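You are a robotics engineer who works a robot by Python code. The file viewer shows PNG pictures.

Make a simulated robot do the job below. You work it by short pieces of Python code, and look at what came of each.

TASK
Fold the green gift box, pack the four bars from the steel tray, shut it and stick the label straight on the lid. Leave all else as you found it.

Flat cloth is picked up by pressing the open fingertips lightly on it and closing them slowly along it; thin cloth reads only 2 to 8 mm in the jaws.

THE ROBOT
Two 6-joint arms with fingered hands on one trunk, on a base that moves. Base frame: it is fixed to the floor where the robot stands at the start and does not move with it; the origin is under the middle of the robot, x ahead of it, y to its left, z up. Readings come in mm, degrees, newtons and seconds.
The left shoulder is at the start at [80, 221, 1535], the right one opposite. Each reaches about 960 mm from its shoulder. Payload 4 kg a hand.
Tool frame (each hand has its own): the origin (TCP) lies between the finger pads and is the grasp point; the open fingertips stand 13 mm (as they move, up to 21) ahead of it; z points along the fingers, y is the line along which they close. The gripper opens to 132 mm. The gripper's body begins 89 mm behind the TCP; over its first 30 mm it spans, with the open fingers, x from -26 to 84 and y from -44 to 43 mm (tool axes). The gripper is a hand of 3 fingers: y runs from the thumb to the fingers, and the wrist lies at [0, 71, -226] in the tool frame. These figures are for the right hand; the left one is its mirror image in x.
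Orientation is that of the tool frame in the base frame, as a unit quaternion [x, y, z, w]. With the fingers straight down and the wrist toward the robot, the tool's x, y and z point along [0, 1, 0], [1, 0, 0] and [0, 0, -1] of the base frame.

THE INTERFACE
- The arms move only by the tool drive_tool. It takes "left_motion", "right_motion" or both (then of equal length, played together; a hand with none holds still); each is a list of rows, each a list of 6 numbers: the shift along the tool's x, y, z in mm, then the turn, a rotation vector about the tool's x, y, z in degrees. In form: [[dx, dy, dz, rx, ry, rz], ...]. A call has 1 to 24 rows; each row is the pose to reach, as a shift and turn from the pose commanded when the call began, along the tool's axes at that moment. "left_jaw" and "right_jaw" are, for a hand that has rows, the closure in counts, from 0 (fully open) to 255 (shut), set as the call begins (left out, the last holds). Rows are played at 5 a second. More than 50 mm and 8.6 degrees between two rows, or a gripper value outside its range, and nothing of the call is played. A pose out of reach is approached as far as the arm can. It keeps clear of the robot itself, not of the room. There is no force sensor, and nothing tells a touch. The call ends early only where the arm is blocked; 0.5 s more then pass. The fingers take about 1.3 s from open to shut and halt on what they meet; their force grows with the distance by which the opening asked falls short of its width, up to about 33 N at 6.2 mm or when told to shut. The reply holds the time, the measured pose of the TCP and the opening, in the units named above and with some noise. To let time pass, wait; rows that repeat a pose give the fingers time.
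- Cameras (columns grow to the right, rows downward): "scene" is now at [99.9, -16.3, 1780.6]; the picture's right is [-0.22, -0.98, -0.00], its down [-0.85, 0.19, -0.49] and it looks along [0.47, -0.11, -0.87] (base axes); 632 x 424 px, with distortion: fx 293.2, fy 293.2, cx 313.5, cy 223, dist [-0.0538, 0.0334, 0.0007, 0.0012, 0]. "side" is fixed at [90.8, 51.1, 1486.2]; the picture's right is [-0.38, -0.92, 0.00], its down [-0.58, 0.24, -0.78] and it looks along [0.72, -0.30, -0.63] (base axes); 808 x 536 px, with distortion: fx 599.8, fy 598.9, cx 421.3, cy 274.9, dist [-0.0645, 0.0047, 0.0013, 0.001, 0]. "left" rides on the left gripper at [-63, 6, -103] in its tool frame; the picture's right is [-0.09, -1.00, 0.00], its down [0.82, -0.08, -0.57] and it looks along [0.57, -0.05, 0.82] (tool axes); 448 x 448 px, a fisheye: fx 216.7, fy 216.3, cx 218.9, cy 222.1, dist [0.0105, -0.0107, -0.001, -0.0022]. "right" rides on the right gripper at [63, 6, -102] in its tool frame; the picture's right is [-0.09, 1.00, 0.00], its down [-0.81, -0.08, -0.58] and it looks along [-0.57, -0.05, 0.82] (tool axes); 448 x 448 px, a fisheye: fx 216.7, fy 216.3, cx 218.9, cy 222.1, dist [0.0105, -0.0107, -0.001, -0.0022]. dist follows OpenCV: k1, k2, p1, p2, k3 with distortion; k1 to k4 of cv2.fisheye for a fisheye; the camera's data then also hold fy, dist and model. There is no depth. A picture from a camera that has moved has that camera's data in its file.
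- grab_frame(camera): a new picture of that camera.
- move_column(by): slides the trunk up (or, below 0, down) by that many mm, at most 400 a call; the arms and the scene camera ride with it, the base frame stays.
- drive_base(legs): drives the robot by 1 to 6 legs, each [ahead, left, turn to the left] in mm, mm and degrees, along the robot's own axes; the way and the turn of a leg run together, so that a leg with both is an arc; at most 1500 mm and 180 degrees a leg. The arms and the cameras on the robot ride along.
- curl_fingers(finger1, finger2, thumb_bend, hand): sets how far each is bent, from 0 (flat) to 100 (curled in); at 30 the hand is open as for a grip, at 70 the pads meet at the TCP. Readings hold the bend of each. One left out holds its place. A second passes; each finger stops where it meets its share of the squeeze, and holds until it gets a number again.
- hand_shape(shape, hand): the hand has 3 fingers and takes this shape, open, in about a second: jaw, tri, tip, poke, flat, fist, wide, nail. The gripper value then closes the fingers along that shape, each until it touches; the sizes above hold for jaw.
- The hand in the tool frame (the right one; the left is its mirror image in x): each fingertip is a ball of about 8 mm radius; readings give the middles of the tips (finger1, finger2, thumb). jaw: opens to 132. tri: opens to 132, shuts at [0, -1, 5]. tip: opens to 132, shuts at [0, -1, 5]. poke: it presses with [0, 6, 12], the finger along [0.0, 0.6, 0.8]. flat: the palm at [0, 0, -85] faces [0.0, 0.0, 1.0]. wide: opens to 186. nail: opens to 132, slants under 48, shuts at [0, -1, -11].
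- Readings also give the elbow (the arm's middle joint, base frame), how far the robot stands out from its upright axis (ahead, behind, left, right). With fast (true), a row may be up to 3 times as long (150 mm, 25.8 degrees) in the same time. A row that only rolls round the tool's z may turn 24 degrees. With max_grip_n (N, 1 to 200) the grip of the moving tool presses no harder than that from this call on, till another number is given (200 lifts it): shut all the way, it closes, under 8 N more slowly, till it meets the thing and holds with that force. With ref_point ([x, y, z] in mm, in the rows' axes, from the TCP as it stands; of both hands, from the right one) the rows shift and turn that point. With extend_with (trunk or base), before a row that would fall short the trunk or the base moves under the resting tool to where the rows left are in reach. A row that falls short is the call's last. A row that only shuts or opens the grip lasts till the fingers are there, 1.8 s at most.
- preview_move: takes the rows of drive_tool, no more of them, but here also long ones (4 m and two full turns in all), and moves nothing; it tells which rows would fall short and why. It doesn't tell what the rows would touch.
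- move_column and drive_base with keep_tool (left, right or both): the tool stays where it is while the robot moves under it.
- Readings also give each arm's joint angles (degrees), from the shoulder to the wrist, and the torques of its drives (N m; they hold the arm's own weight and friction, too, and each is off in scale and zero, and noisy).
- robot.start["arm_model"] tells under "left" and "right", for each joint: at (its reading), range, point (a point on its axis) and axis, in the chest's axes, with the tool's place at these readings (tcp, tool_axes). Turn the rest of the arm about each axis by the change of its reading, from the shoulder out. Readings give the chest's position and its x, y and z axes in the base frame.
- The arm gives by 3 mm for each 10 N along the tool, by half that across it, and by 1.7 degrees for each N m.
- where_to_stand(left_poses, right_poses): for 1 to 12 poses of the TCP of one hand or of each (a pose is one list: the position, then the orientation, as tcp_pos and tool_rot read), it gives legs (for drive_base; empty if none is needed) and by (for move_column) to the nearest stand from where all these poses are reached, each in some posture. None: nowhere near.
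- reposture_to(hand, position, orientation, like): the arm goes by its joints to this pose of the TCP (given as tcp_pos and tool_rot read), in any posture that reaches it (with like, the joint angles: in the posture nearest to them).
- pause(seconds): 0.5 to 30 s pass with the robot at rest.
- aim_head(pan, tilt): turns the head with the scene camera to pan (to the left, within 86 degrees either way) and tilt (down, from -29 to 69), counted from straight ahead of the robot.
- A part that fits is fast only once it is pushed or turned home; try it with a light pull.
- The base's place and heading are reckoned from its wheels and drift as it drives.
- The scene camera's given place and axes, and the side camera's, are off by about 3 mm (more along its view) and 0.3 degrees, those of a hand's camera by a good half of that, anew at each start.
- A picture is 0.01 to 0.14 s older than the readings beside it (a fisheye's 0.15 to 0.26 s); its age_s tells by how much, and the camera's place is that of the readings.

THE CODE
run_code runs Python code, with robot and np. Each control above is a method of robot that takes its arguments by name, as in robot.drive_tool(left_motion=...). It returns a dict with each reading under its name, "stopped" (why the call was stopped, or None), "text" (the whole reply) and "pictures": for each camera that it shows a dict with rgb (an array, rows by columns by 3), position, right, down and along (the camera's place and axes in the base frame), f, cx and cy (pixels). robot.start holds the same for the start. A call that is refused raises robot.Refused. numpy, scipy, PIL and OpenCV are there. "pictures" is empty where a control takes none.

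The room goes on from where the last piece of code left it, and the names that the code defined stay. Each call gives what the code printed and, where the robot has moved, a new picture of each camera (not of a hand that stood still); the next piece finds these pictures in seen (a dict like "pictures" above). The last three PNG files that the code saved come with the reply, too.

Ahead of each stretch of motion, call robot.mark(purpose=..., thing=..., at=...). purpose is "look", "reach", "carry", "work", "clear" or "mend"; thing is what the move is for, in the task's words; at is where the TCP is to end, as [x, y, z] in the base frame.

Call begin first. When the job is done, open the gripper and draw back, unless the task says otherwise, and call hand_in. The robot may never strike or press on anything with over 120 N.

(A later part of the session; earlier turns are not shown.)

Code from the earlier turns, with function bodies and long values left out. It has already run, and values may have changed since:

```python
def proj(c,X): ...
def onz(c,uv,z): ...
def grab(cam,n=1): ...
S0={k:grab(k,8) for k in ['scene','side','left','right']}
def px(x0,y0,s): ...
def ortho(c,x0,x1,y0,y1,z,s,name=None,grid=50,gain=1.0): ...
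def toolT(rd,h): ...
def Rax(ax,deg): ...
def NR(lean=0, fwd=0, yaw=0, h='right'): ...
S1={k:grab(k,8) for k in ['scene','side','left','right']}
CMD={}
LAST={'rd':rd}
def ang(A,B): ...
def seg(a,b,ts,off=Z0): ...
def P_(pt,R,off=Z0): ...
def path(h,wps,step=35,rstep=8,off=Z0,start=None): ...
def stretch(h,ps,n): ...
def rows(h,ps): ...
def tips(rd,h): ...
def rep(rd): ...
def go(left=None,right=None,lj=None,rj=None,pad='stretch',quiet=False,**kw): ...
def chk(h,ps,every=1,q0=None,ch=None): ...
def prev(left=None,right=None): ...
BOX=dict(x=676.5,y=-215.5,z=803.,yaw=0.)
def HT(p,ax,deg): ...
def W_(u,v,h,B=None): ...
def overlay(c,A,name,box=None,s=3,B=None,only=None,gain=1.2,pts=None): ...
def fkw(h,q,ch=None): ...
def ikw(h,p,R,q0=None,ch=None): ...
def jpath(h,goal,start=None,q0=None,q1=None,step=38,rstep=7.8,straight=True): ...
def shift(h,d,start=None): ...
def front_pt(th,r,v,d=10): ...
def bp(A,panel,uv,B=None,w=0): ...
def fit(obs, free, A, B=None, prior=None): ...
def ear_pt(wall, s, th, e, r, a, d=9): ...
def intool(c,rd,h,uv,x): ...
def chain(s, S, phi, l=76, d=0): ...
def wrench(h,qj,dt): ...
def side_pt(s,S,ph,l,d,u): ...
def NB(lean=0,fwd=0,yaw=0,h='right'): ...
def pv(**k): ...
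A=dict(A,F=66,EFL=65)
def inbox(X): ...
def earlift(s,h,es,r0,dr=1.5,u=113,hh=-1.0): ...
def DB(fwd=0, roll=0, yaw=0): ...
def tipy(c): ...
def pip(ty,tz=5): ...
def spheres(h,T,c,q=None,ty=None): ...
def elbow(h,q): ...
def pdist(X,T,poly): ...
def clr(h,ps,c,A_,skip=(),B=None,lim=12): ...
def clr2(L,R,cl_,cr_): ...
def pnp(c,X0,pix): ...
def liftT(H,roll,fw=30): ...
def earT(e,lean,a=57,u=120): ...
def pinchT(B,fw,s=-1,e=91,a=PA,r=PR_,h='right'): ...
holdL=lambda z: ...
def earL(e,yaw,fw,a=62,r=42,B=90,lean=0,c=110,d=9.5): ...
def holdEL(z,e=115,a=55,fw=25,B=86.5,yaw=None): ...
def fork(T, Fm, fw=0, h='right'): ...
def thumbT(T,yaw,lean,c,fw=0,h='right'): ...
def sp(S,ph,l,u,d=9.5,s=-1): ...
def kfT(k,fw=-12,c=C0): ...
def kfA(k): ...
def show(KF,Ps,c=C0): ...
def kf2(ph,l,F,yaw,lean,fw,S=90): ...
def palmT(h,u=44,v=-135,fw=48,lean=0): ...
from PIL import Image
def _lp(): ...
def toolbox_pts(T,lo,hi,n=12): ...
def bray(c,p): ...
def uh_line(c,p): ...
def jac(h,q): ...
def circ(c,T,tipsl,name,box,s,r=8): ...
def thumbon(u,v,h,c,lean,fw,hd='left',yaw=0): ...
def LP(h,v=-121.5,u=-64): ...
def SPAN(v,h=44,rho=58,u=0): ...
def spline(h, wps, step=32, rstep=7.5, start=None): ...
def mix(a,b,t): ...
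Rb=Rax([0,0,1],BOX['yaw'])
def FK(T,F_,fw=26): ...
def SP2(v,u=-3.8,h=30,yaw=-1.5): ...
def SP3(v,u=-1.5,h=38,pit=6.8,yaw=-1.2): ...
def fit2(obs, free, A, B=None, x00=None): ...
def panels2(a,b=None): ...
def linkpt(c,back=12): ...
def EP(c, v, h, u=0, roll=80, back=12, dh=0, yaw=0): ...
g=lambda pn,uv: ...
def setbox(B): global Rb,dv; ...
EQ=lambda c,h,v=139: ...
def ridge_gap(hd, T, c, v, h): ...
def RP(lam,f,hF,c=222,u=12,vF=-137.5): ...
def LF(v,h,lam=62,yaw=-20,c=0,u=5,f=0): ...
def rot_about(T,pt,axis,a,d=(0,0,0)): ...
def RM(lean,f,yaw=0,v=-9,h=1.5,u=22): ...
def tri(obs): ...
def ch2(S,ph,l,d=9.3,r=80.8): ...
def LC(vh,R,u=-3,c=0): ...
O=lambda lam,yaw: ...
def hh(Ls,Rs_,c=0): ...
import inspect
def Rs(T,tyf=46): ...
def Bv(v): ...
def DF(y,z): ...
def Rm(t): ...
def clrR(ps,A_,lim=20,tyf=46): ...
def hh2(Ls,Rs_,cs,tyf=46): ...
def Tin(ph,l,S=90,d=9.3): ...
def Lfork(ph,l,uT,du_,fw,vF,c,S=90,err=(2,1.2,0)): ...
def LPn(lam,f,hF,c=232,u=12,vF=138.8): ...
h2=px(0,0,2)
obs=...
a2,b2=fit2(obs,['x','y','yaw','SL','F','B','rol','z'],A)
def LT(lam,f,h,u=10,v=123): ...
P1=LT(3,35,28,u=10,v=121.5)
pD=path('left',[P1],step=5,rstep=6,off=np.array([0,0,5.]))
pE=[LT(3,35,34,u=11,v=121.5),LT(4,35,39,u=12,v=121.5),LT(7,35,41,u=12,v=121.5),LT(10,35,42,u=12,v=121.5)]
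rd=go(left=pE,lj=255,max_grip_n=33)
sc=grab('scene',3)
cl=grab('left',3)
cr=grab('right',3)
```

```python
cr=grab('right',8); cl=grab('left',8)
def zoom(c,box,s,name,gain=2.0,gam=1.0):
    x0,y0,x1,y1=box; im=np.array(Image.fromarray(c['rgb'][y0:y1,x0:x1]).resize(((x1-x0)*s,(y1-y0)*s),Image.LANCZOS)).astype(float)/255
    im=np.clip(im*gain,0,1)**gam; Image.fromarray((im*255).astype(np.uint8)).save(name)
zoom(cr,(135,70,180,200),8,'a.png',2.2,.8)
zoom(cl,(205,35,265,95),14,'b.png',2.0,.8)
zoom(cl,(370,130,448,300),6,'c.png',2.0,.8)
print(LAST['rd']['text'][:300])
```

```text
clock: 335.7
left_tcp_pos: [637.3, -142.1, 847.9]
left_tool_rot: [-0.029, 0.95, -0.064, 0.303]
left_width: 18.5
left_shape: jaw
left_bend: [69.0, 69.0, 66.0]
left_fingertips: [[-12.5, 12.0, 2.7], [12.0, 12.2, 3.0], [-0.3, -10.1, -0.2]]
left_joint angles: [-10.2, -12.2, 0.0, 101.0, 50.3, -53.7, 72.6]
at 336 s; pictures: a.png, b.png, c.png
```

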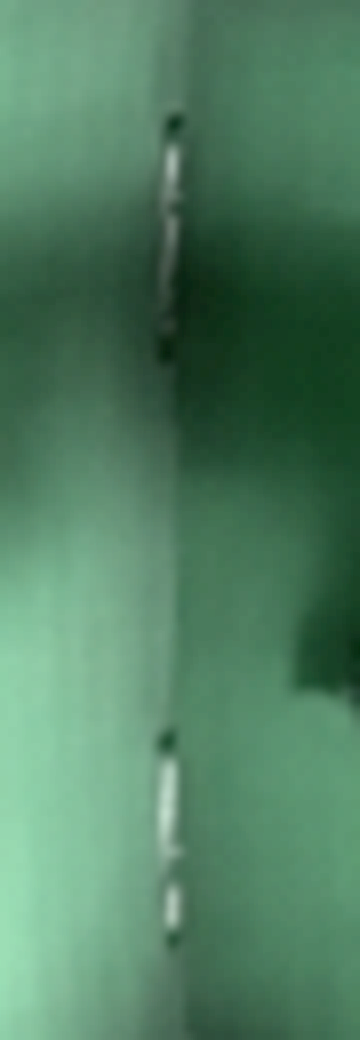

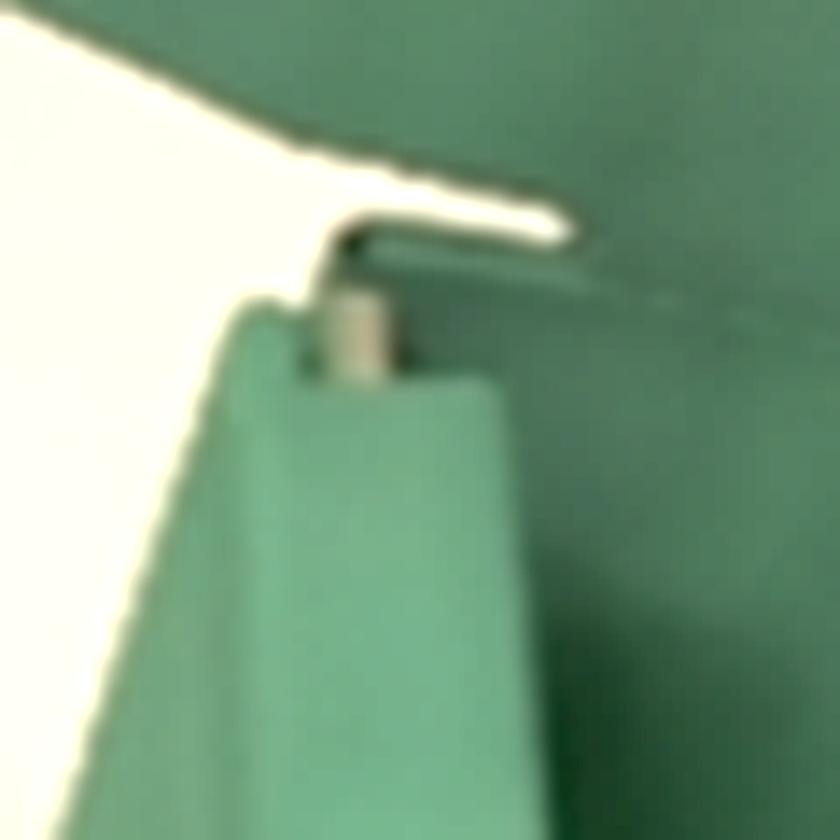

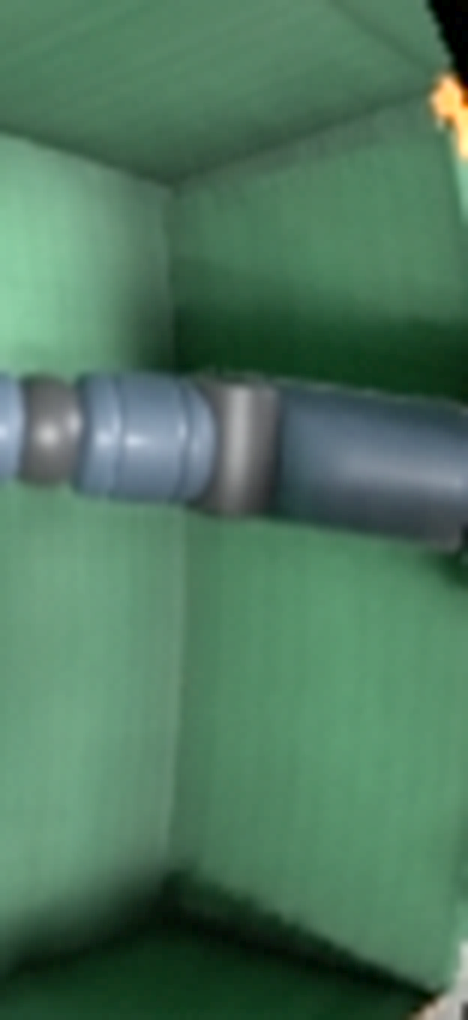

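```python
P1=LPn(32,40,37,c=236,u=16,vF=136.5); P2=LPn(32,40,17,c=236,u=16,vF=136.5)
print(np.round(inbox(P1[0]+np.array([[-12,tipy(236),5],[12,tipy(236),5],[0,-tipy(236)-1,4]])@P1[1].T),1), ridge_gap('left',P1,236,124,82))
pF=path('left',[P1],step=5,rstep=6,off=np.array([0,0,5.]))+path('left',[P2],step=5,start=P1); chk('left',pF)
robot.mark(purpose='work',thing='green gift box: press the top of the left inner wall down so the tabs click',at=[float(x) for x in pF[-1][0]])
rd=go(left=pF,lj=236,max_grip_n=14)
print(inbox(tips(rd,'left')), inbox(tips(rd,'right')))
sc=grab('scene',3); cl=grab('left',4); cr=grab('right',6)
overlay(cl,A,'b.png',s=2)
zoom(cr,(135,70,180,200),8,'a.png',2.2,.8)
overlay(cr,None,'c.png',box=(120,50,260,250),s=5,gain=1.8)
```

```text
[[ 25.2 136.5  44.7]
 [  6.8 136.5  29.3]
 [  6.3 114.3  48.5]] (np.float64(0.6), np.float64(4.6), -34, -30)
left 8 rows; worst 0.0 qmin [ -6.4 -12.1   0.   84.1  59.4 -73.7  38. ] qmax [  4.5  -8.1   0.   98.7  79.6 -57.2  63. ] end [  4.5  -8.1   0.   84.1  79.6 -73.1  38. ]
t 337.9 stopped None chest [129.0, -214.0, 1440.4]
left tcp [ 637.5 -134.8  837.1] err [3.2 3.2 9.6] aerr [-0.  -0.2  0.5] w 19.9 q [4.8, -8.6, 0.0, 86.6, 79.2, -73.3, 39.8]
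   tips [[649.5, -126.0, 838.5], [631.8, -127.9, 824.2], [634.5, -150.6, 843.0]] local [[-10.9, 10.0, 2.4], [12.0, 10.0, 1.7], [0.0, -17.1, 1.6]] tq [1.41, -1.77, -0.62, -4.17, -2.83, -0.25, 1.26]
right tcp [ 642.4 -253.3  901.7] err [ 0.1 -3.3  2.9] aerr [-0.  -0.5  0. ] w 133.0 q [2.4, 11.1, 0.0, 75.2, 38.2, -86.4, -108.7]
   tips [[617.6, -231.5, 946.8], [644.4, -237.4, 944.4], [663.5, -277.8, 813.8]] local [[12.1, 52.7, 14.2], [-12.4, 43.5, 5.6], [-0.2, -93.4, -6.8]] tq [-0.7, 10.58, -0.65, 4.12, -0.38, -0.22, -0.04]
[[ 25.4 138.3  36.5]
 [  7.5 138.5  22.2]
 [  7.6 115.6  41. ]] [[-18.9  37.3 144.8]
 [  7.1  28.3 142.4]
 [ 21.3 -14.1  11.8]]
at 338 s; pictures: scene, left, side, b.png, a.png, c.png
```

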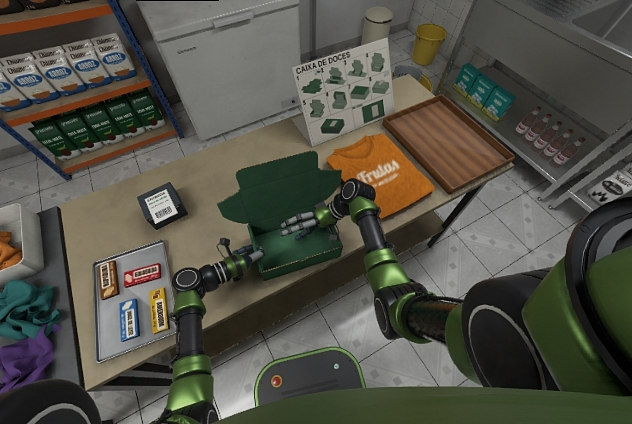

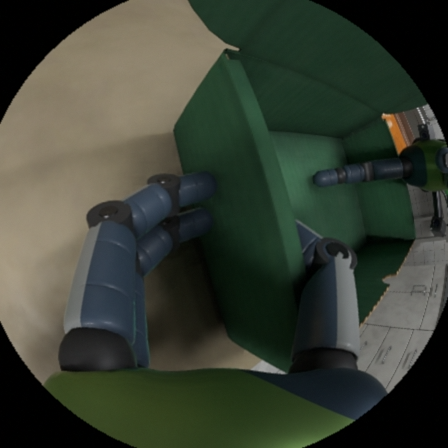

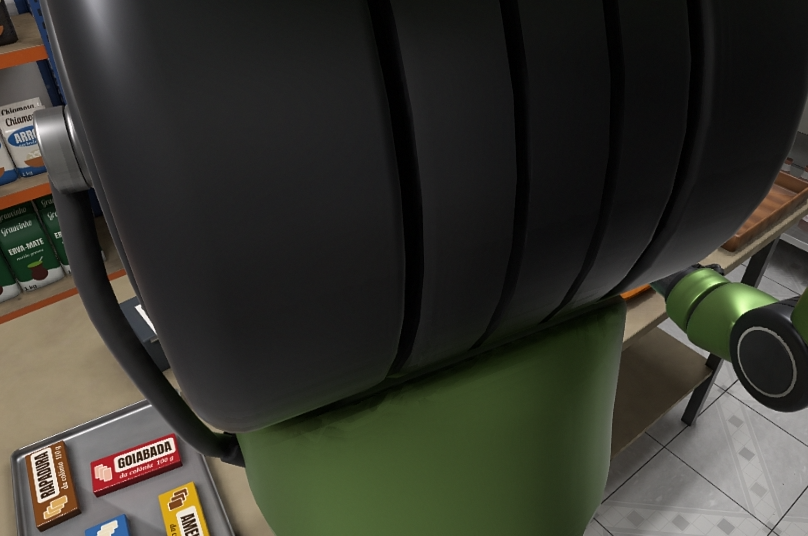

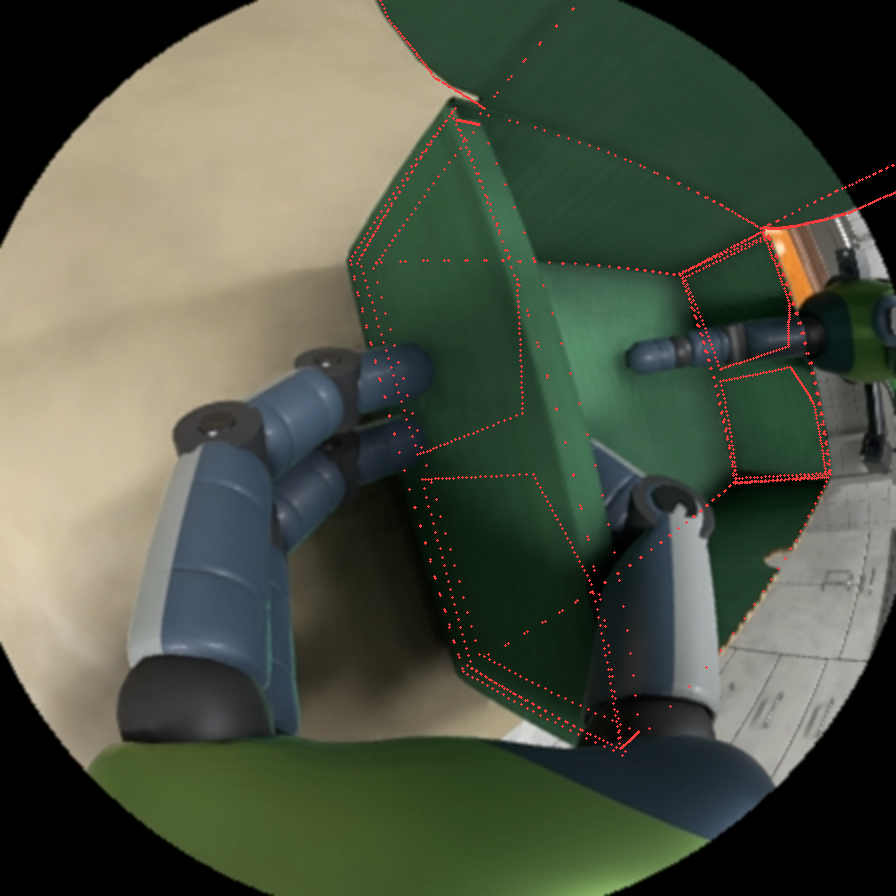

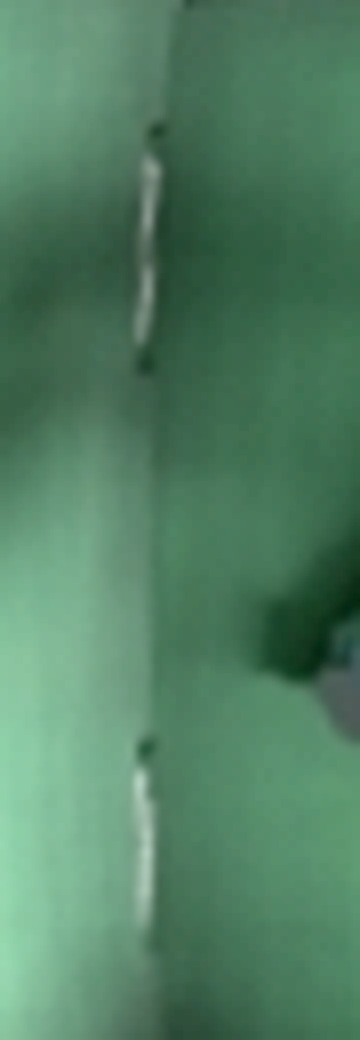

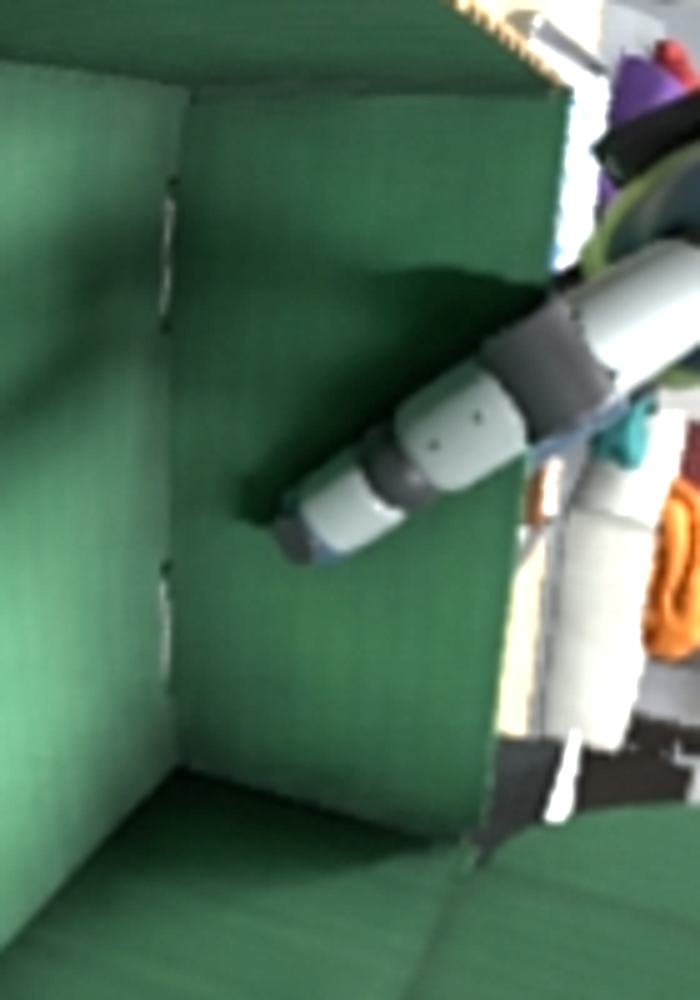

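```python
P3=LPn(32,40,7,c=236,u=16,vF=136.5)
pG=path('left',[P3],step=3.4)
robot.mark(purpose='work',thing='green gift box: press the top of the left inner wall down so the tabs click',at=[float(x) for x in pG[-1][0]])
rd=go(left=pG,lj=250,max_grip_n=24)
print(inbox(tips(rd,'left')), inbox(tips(rd,'right')))
sc=grab('scene',3); cl=grab('left',4); cr=grab('right',6)
overlay(cl,A,'b.png',s=2)
zoom(cr,(135,70,180,200),8,'a.png',2.2,.8)
overlay(cr,None,'c.png',box=(120,50,260,250),s=5,gain=1.8)
```

```text
t 338.9 stopped None chest [126.6, -215.8, 1440.6]
left tcp [ 637.2 -135.4  836.6] err [ 2.9  2.6 19.1] aerr [ 0.3 -0.1  0.7] w 19.9 q [4.8, -8.5, 0.0, 86.2, 79.2, -72.7, 39.5]
   tips [[649.7, -126.3, 839.3], [631.5, -128.4, 823.9], [634.3, -151.3, 842.4]] local [[-12.1, 9.8, 1.8], [11.8, 10.0, 1.6], [0.0, -17.1, 1.6]] tq [1.43, -6.86, -0.7, -13.73, -5.87, 0.26, 2.04]
right tcp [ 641.9 -252.6  901.5] err [-0.4 -2.6  2.7] aerr [ 0.3 -0.7 -0.2] w 133.5 q [2.4, 11.1, 0.0, 75.0, 38.4, -86.2, -108.9]
   tips [[617.0, -230.9, 946.6], [643.8, -236.9, 944.3], [663.1, -276.8, 813.5]] local [[12.1, 52.7, 14.2], [-12.4, 43.5, 5.6], [-0.2, -93.4, -6.8]] tq [-0.35, 10.83, -0.58, 3.44, -0.28, -0.4, -0.15]
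[[ 25.5 137.9  37.3]
 [  7.2 138.   21.9]
 [  7.2 115.   40.4]] [[-19.3  37.9 144.6]
 [  6.6  28.8 142.3]
 [ 21.  -13.1  11.5]]
at 339 s; pictures: scene, side, b.png, a.png, c.png
```

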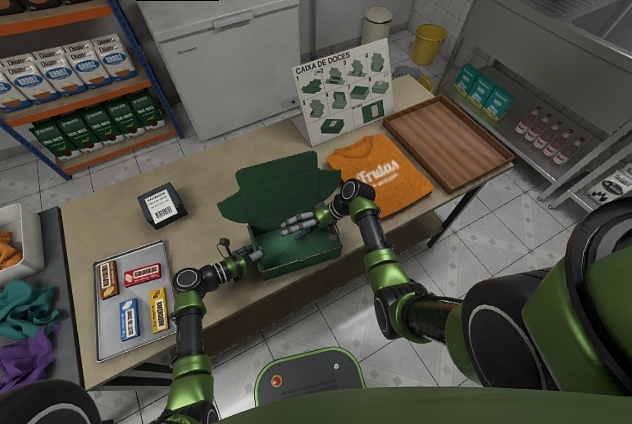

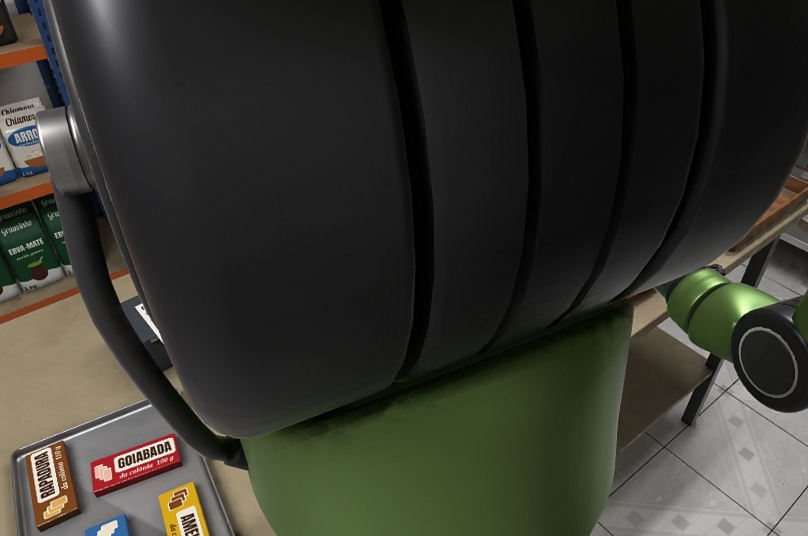

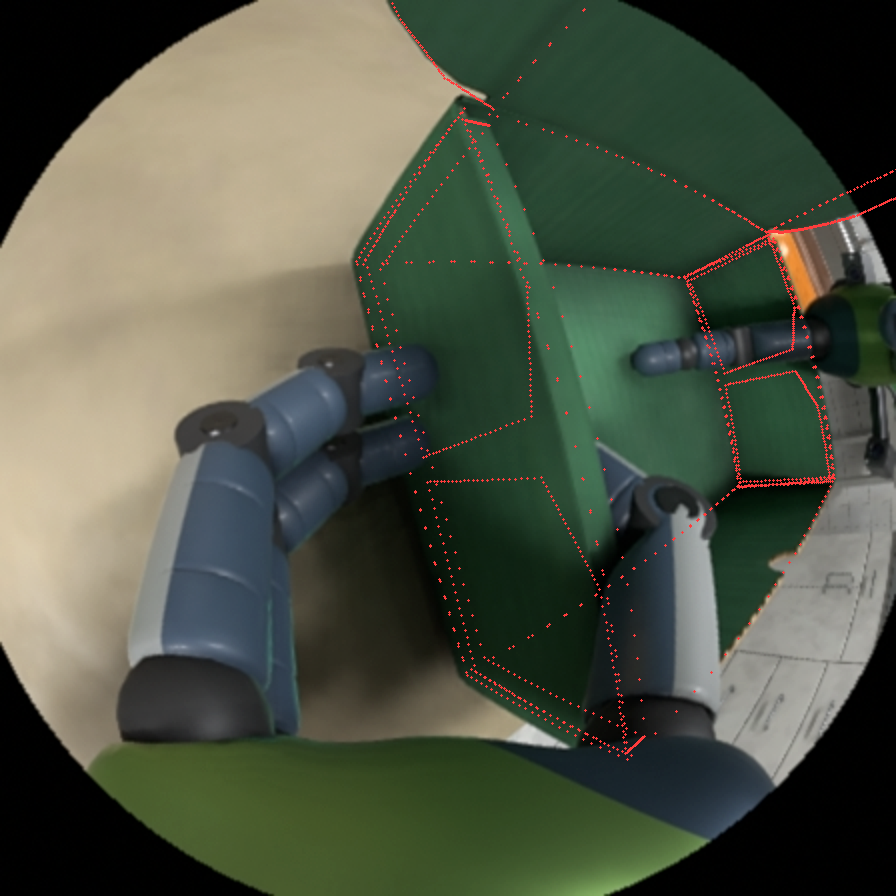

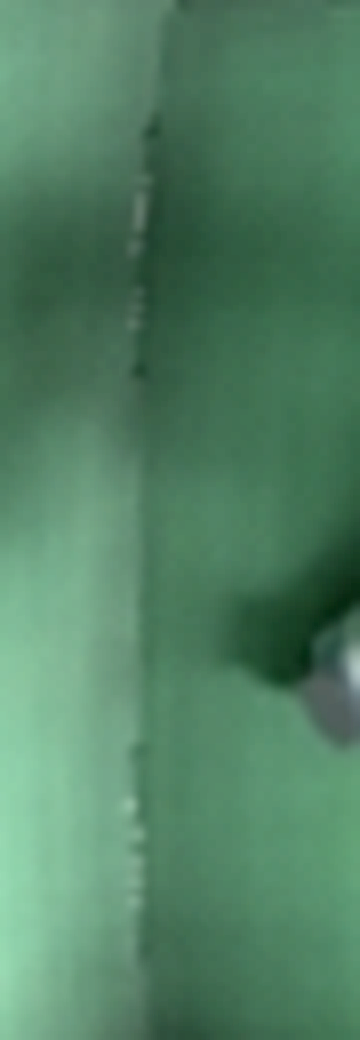

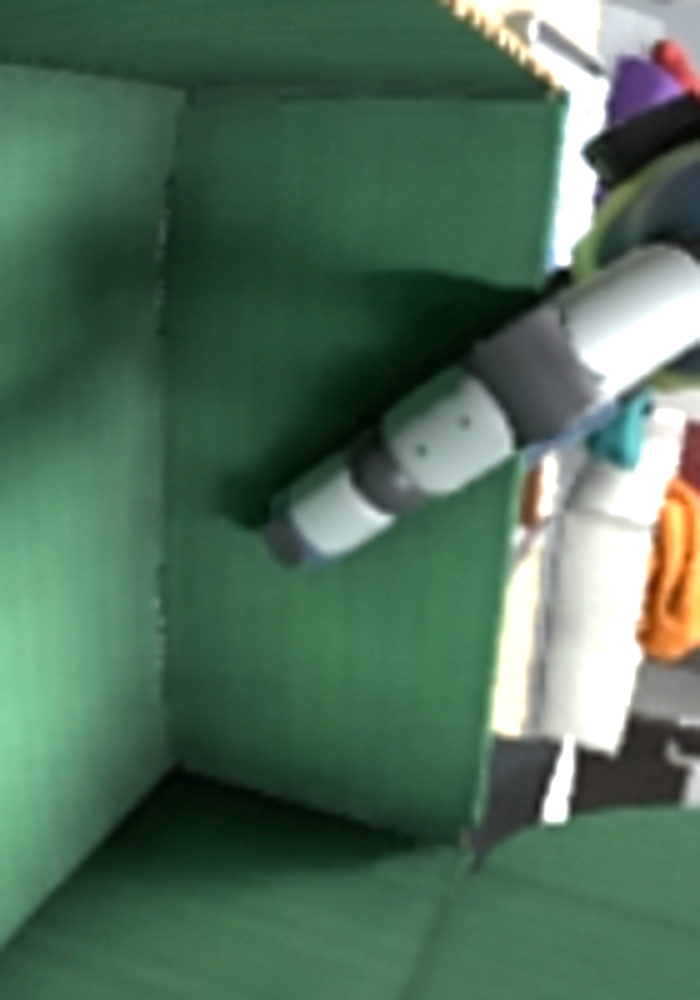

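```python
P4=LPn(32,40,27,c=236,u=16,vF=137.5)
pH=path('left',[P4],step=7)
robot.mark(purpose='work',thing='green gift box: ease off the left inner wall and check the tabs hold',at=[float(x) for x in pH[-1][0]])
rd=go(left=pH,lj=250,max_grip_n=24)
print(inbox(tips(rd,'left')), inbox(tips(rd,'right')))
sc=grab('scene',3); cl=grab('left',4); cr=grab('right',8)
overlay(cl,A,'b.png',s=2)
zoom(cr,(135,70,180,200),8,'a.png',2.2,.8)
overlay(cr,None,'c.png',box=(120,50,260,250),s=5,gain=1.8)
```

```text
t 339.9 stopped None chest [131.6, -215.6, 1439.6]
left tcp [ 637.3 -136.   838.8] err [3.1 1.  1.3] aerr [0.6 0.3 0.7] w 18.0 q [4.4, -9.2, 0.0, 87.9, 78.3, -72.7, 41.0]
   tips [[650.3, -127.9, 840.3], [632.9, -129.8, 824.3], [635.5, -150.0, 843.0]] local [[-11.6, 9.5, 3.3], [12.1, 10.3, 4.1], [0.0, -14.5, 2.4]] tq [0.42, 4.13, -0.72, 9.92, 1.42, -0.81, 0.02]
right tcp [ 642.7 -253.4  901.9] err [ 0.4 -3.4  3.1] aerr [-0.1 -0.  -0.2] w 132.4 q [2.5, 11.0, 0.0, 75.5, 38.1, -86.9, -108.2]
   tips [[618.3, -231.4, 947.2], [645.1, -237.4, 944.5], [662.7, -277.7, 815.7]] local [[12.1, 52.7, 14.2], [-12.4, 43.5, 5.6], [-0.3, -91.5, -6.7]] tq [-0.49, 11.17, -0.6, 4.4, -0.35, 0.3, -0.03]
[[ 25.9 136.3  38.3]
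 [  8.4 136.5  22.3]
 [  8.6 116.1  41. ]] [[-18.1  37.3 145.2]
 [  7.8  28.2 142.5]
 [ 20.5 -13.9  13.7]]
at 340 s; pictures: scene, side, b.png, a.png, c.png
```

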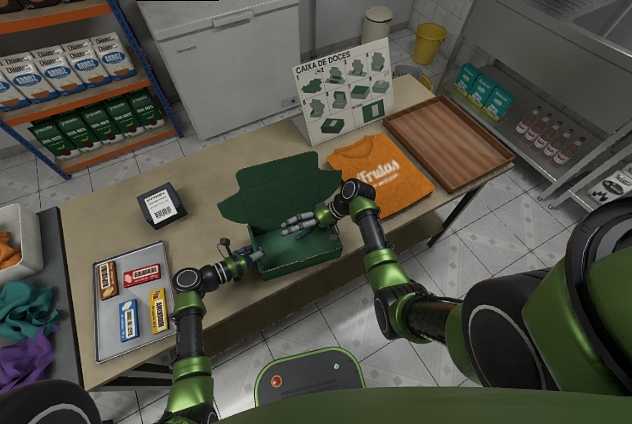

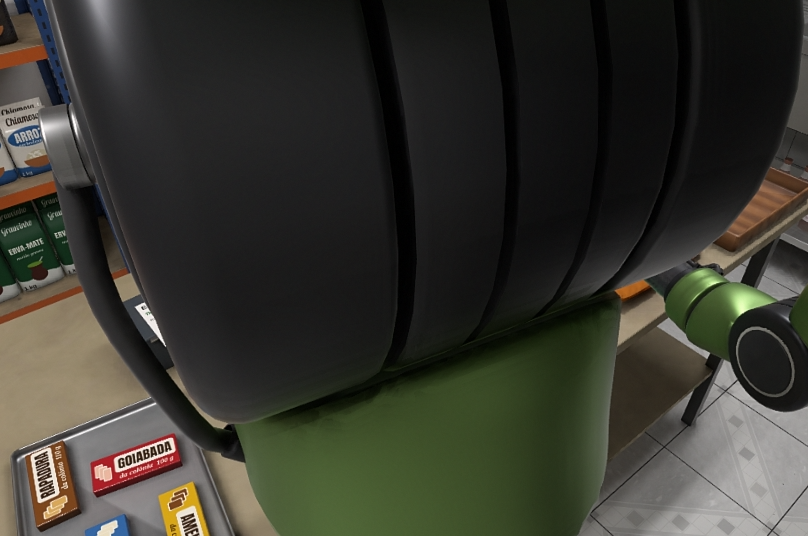

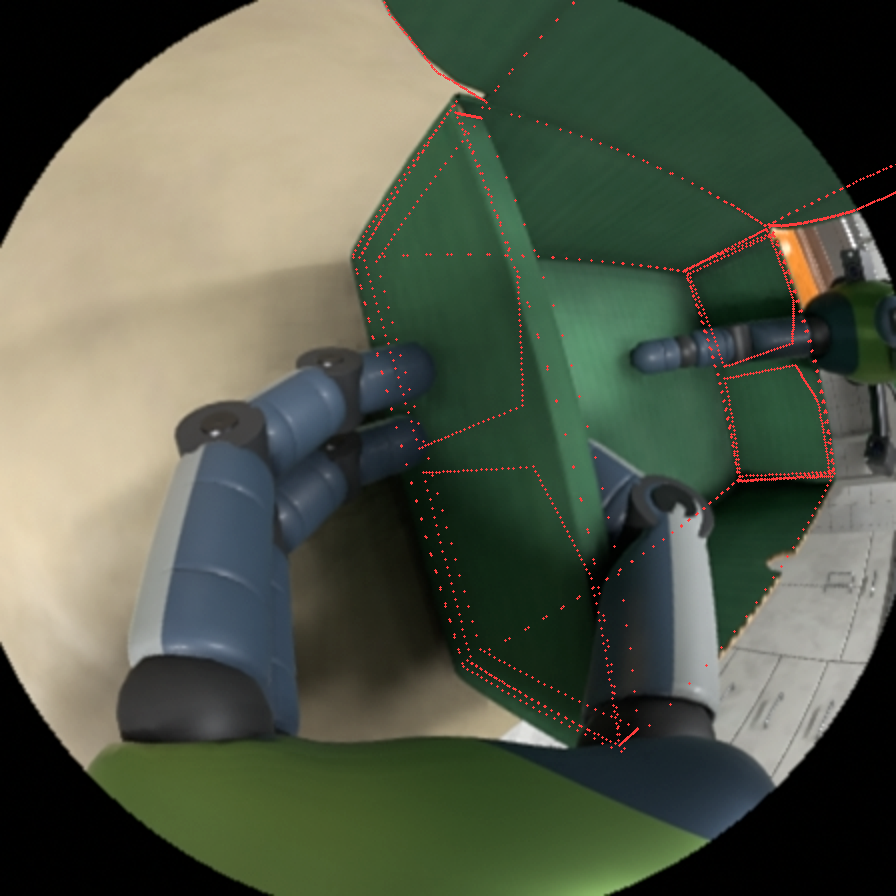

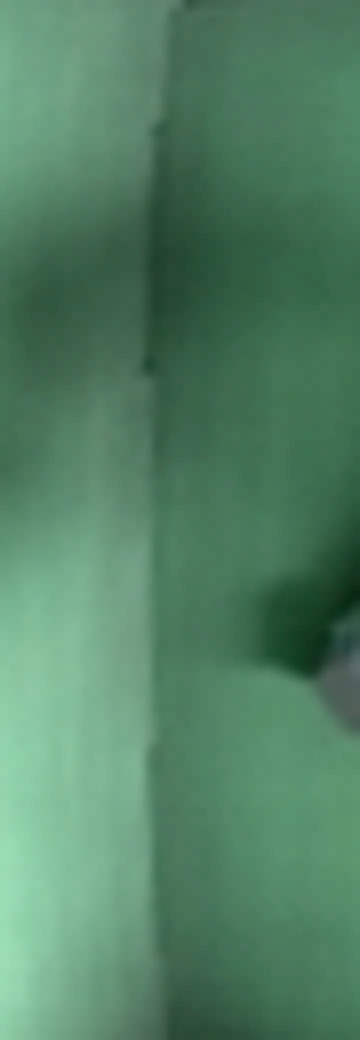

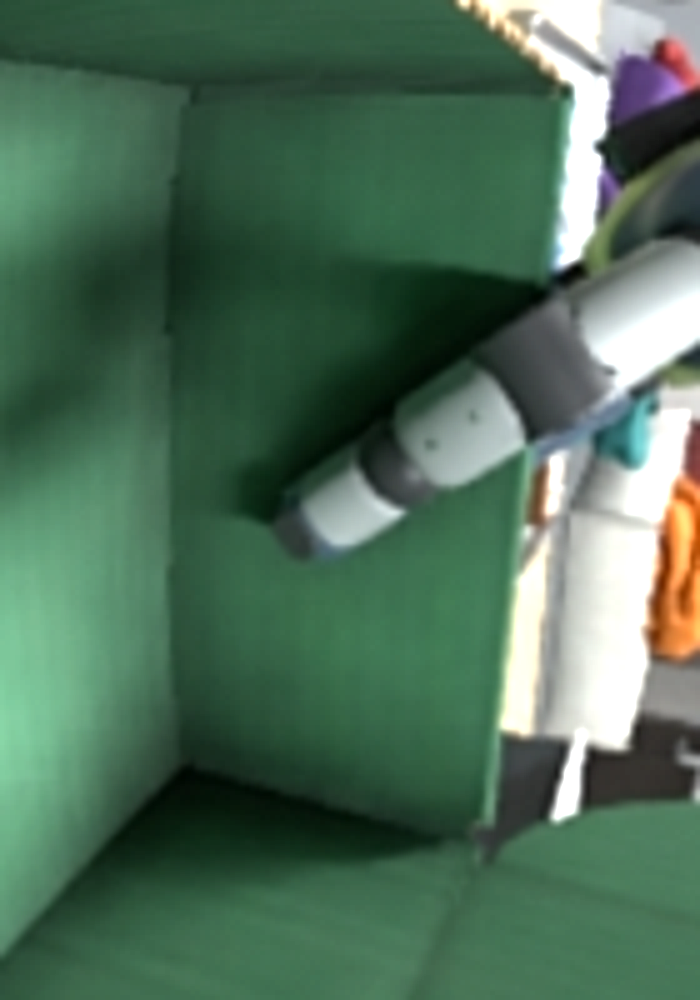

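```python
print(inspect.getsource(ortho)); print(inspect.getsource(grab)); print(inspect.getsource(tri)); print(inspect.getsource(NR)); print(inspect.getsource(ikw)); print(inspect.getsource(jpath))
sc=grab('scene',8); sd=grab('side',8)
zoom(sc,(85,235,185,370),8,'a.png',1.1,1)
zoom(sd,(0,400,240,536),4,'b.png',1.1,1)
print(type(S0),S0.keys() if hasattr(S0,'keys') else None, S1.keys() if hasattr(S1,'keys') else None)
```

```text
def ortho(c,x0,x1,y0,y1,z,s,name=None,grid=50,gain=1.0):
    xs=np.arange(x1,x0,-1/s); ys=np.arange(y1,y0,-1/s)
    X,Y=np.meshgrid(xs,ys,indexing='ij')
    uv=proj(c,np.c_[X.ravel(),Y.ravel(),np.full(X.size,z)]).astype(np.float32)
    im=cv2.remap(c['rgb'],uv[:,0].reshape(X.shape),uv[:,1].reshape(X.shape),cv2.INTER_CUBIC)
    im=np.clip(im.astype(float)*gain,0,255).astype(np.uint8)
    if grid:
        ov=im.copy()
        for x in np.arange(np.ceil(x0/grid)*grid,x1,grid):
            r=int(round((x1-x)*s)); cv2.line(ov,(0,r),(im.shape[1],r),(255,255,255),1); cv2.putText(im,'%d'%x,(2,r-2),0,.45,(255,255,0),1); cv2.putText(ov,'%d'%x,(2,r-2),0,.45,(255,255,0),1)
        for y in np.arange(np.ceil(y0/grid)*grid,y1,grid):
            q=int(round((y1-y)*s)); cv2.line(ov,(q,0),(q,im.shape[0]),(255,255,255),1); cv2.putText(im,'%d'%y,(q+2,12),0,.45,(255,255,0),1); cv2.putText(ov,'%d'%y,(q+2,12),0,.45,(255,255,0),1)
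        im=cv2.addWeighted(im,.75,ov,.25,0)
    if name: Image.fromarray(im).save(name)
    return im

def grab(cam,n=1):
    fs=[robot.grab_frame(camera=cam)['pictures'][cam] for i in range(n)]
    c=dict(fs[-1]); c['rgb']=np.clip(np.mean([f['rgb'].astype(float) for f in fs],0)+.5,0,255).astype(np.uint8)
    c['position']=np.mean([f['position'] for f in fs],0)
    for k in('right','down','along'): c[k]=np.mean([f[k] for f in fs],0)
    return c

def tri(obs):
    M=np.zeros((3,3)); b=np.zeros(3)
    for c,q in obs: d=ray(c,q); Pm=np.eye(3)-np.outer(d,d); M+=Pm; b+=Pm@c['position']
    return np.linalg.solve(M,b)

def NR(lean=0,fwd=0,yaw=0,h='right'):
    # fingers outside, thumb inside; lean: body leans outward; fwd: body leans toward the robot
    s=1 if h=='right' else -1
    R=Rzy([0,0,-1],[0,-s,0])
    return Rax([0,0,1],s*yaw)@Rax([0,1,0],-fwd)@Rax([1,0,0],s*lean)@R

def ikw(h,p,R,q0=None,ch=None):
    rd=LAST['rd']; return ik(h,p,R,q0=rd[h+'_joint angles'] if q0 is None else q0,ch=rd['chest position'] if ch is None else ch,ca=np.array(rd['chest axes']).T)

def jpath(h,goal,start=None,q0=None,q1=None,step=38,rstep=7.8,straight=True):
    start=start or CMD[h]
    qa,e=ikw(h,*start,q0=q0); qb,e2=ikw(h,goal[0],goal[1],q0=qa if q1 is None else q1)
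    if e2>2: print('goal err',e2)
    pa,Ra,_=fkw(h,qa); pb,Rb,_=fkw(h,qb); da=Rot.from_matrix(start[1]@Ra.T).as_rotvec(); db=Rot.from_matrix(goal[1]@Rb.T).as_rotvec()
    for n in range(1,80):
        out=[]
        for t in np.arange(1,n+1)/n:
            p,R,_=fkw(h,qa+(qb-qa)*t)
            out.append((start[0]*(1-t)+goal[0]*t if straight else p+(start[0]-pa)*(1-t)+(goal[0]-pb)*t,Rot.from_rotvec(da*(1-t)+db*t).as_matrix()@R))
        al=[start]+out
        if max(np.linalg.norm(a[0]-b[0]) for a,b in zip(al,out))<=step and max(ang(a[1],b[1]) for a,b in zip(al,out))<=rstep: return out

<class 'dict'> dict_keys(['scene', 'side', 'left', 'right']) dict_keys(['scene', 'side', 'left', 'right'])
at 340 s; pictures: a.png, b.png
```

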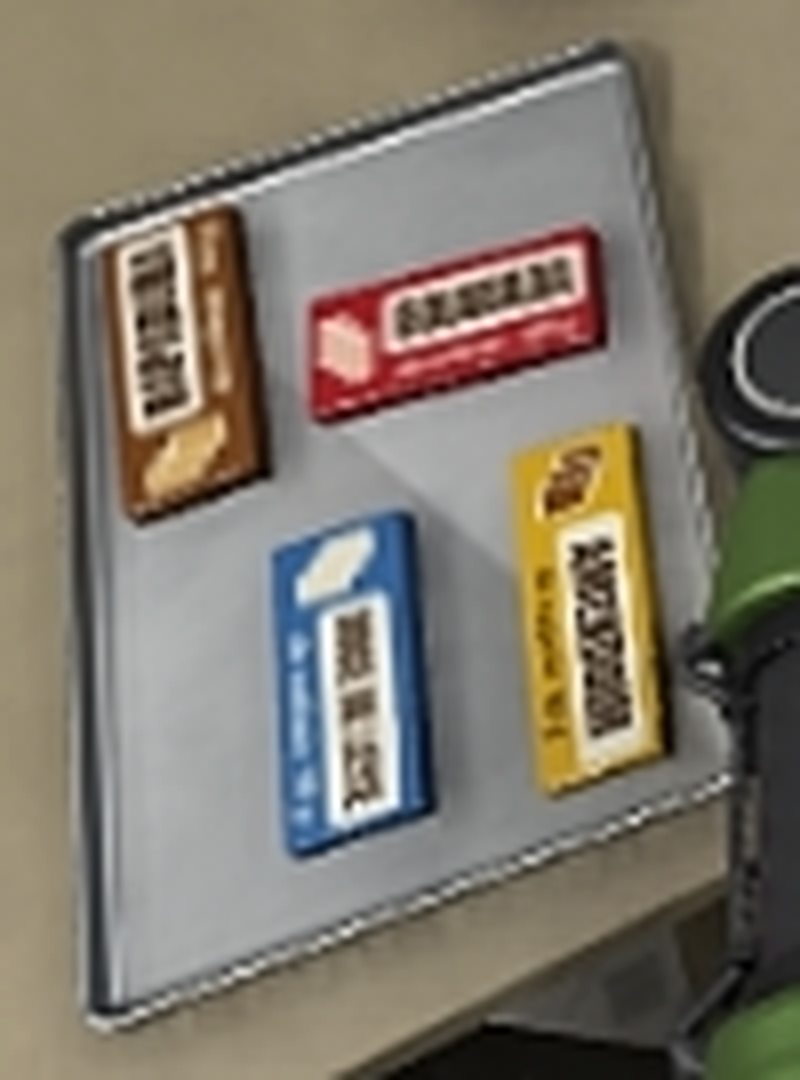

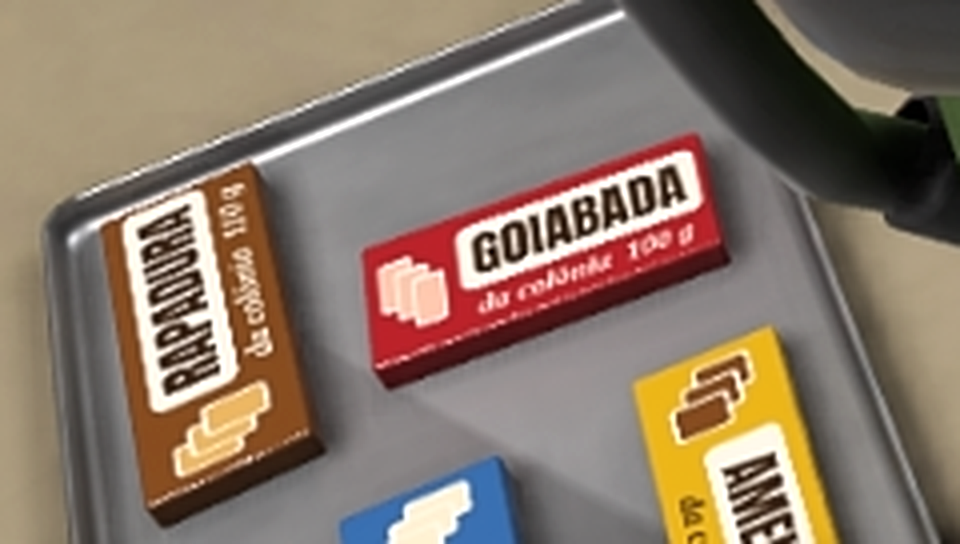

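```python
qa=px(85,235,8); qb=px(0,400,4)
red_s=[qa(308,300),qa(592,228),qa(598,338),qa(312,412)]; red_d=[qb(363,249),qb(697,134),qb(722,241),qb(375,366)]
br_s=[qa(98,248),qa(228,206),qa(257,470),qa(125,512)]; br_d=[qb(101,223),qb(248,164),qb(311,431),qb(147,503)]
for s_,d_ in((red_s,red_d),(br_s,br_d)):
    print([np.round(tri([(sc,a),(sd,b)]),1).tolist() for a,b in zip(s_,d_)])
# height from vertical edges in the side picture
for t,b in((qb(375,366),qb(386,388)),(qb(722,241),qb(729,263)),(qb(311,431),qb(325,452)),(qb(147,503),qb(164,527))):
    X=onz(sd,b,802); hs=np.arange(5,30,.25); e=[np.linalg.norm(proj(sd,np.array([X+[0,0,h]]))[0]-t) for h in hs]; print(np.round(X,1),hs[np.argmin(e)],min(e))
print(sc['position'],sd['position'])
ortho(sc,380,780,80,420,818,2.6,'a.png',gain=1.1); ortho(sd,380,780,80,420,818,2.6,'b.png',gain=1.1); ortho(S1['side'],380,780,80,420,818,2.6,'c.png',gain=1.1)
```

```text
[[659.4, 282.7, 822.1], [667.4, 174.9, 819.5], [619.0, 170.6, 821.5], [613.2, 278.8, 820.5]]
[[699.4, 365.4, 825.1], [709.6, 320.0, 820.7], [593.0, 295.8, 824.5], [588.3, 344.7, 821.3]]
[617.9 281.6 802. ] 12.0 0.6850310104277362
[625.4 173.1 802. ] 12.0 0.6686862882202131
[601. 300. 802.] 12.25 0.1561868079626333
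[591.9 347.3 802. ] 13.75 0.49388149584710006
[ 225.7 -229.9 1685.4] [  90.8   51.1 1486.2]
at 340 s; pictures: a.png, b.png, c.png
```

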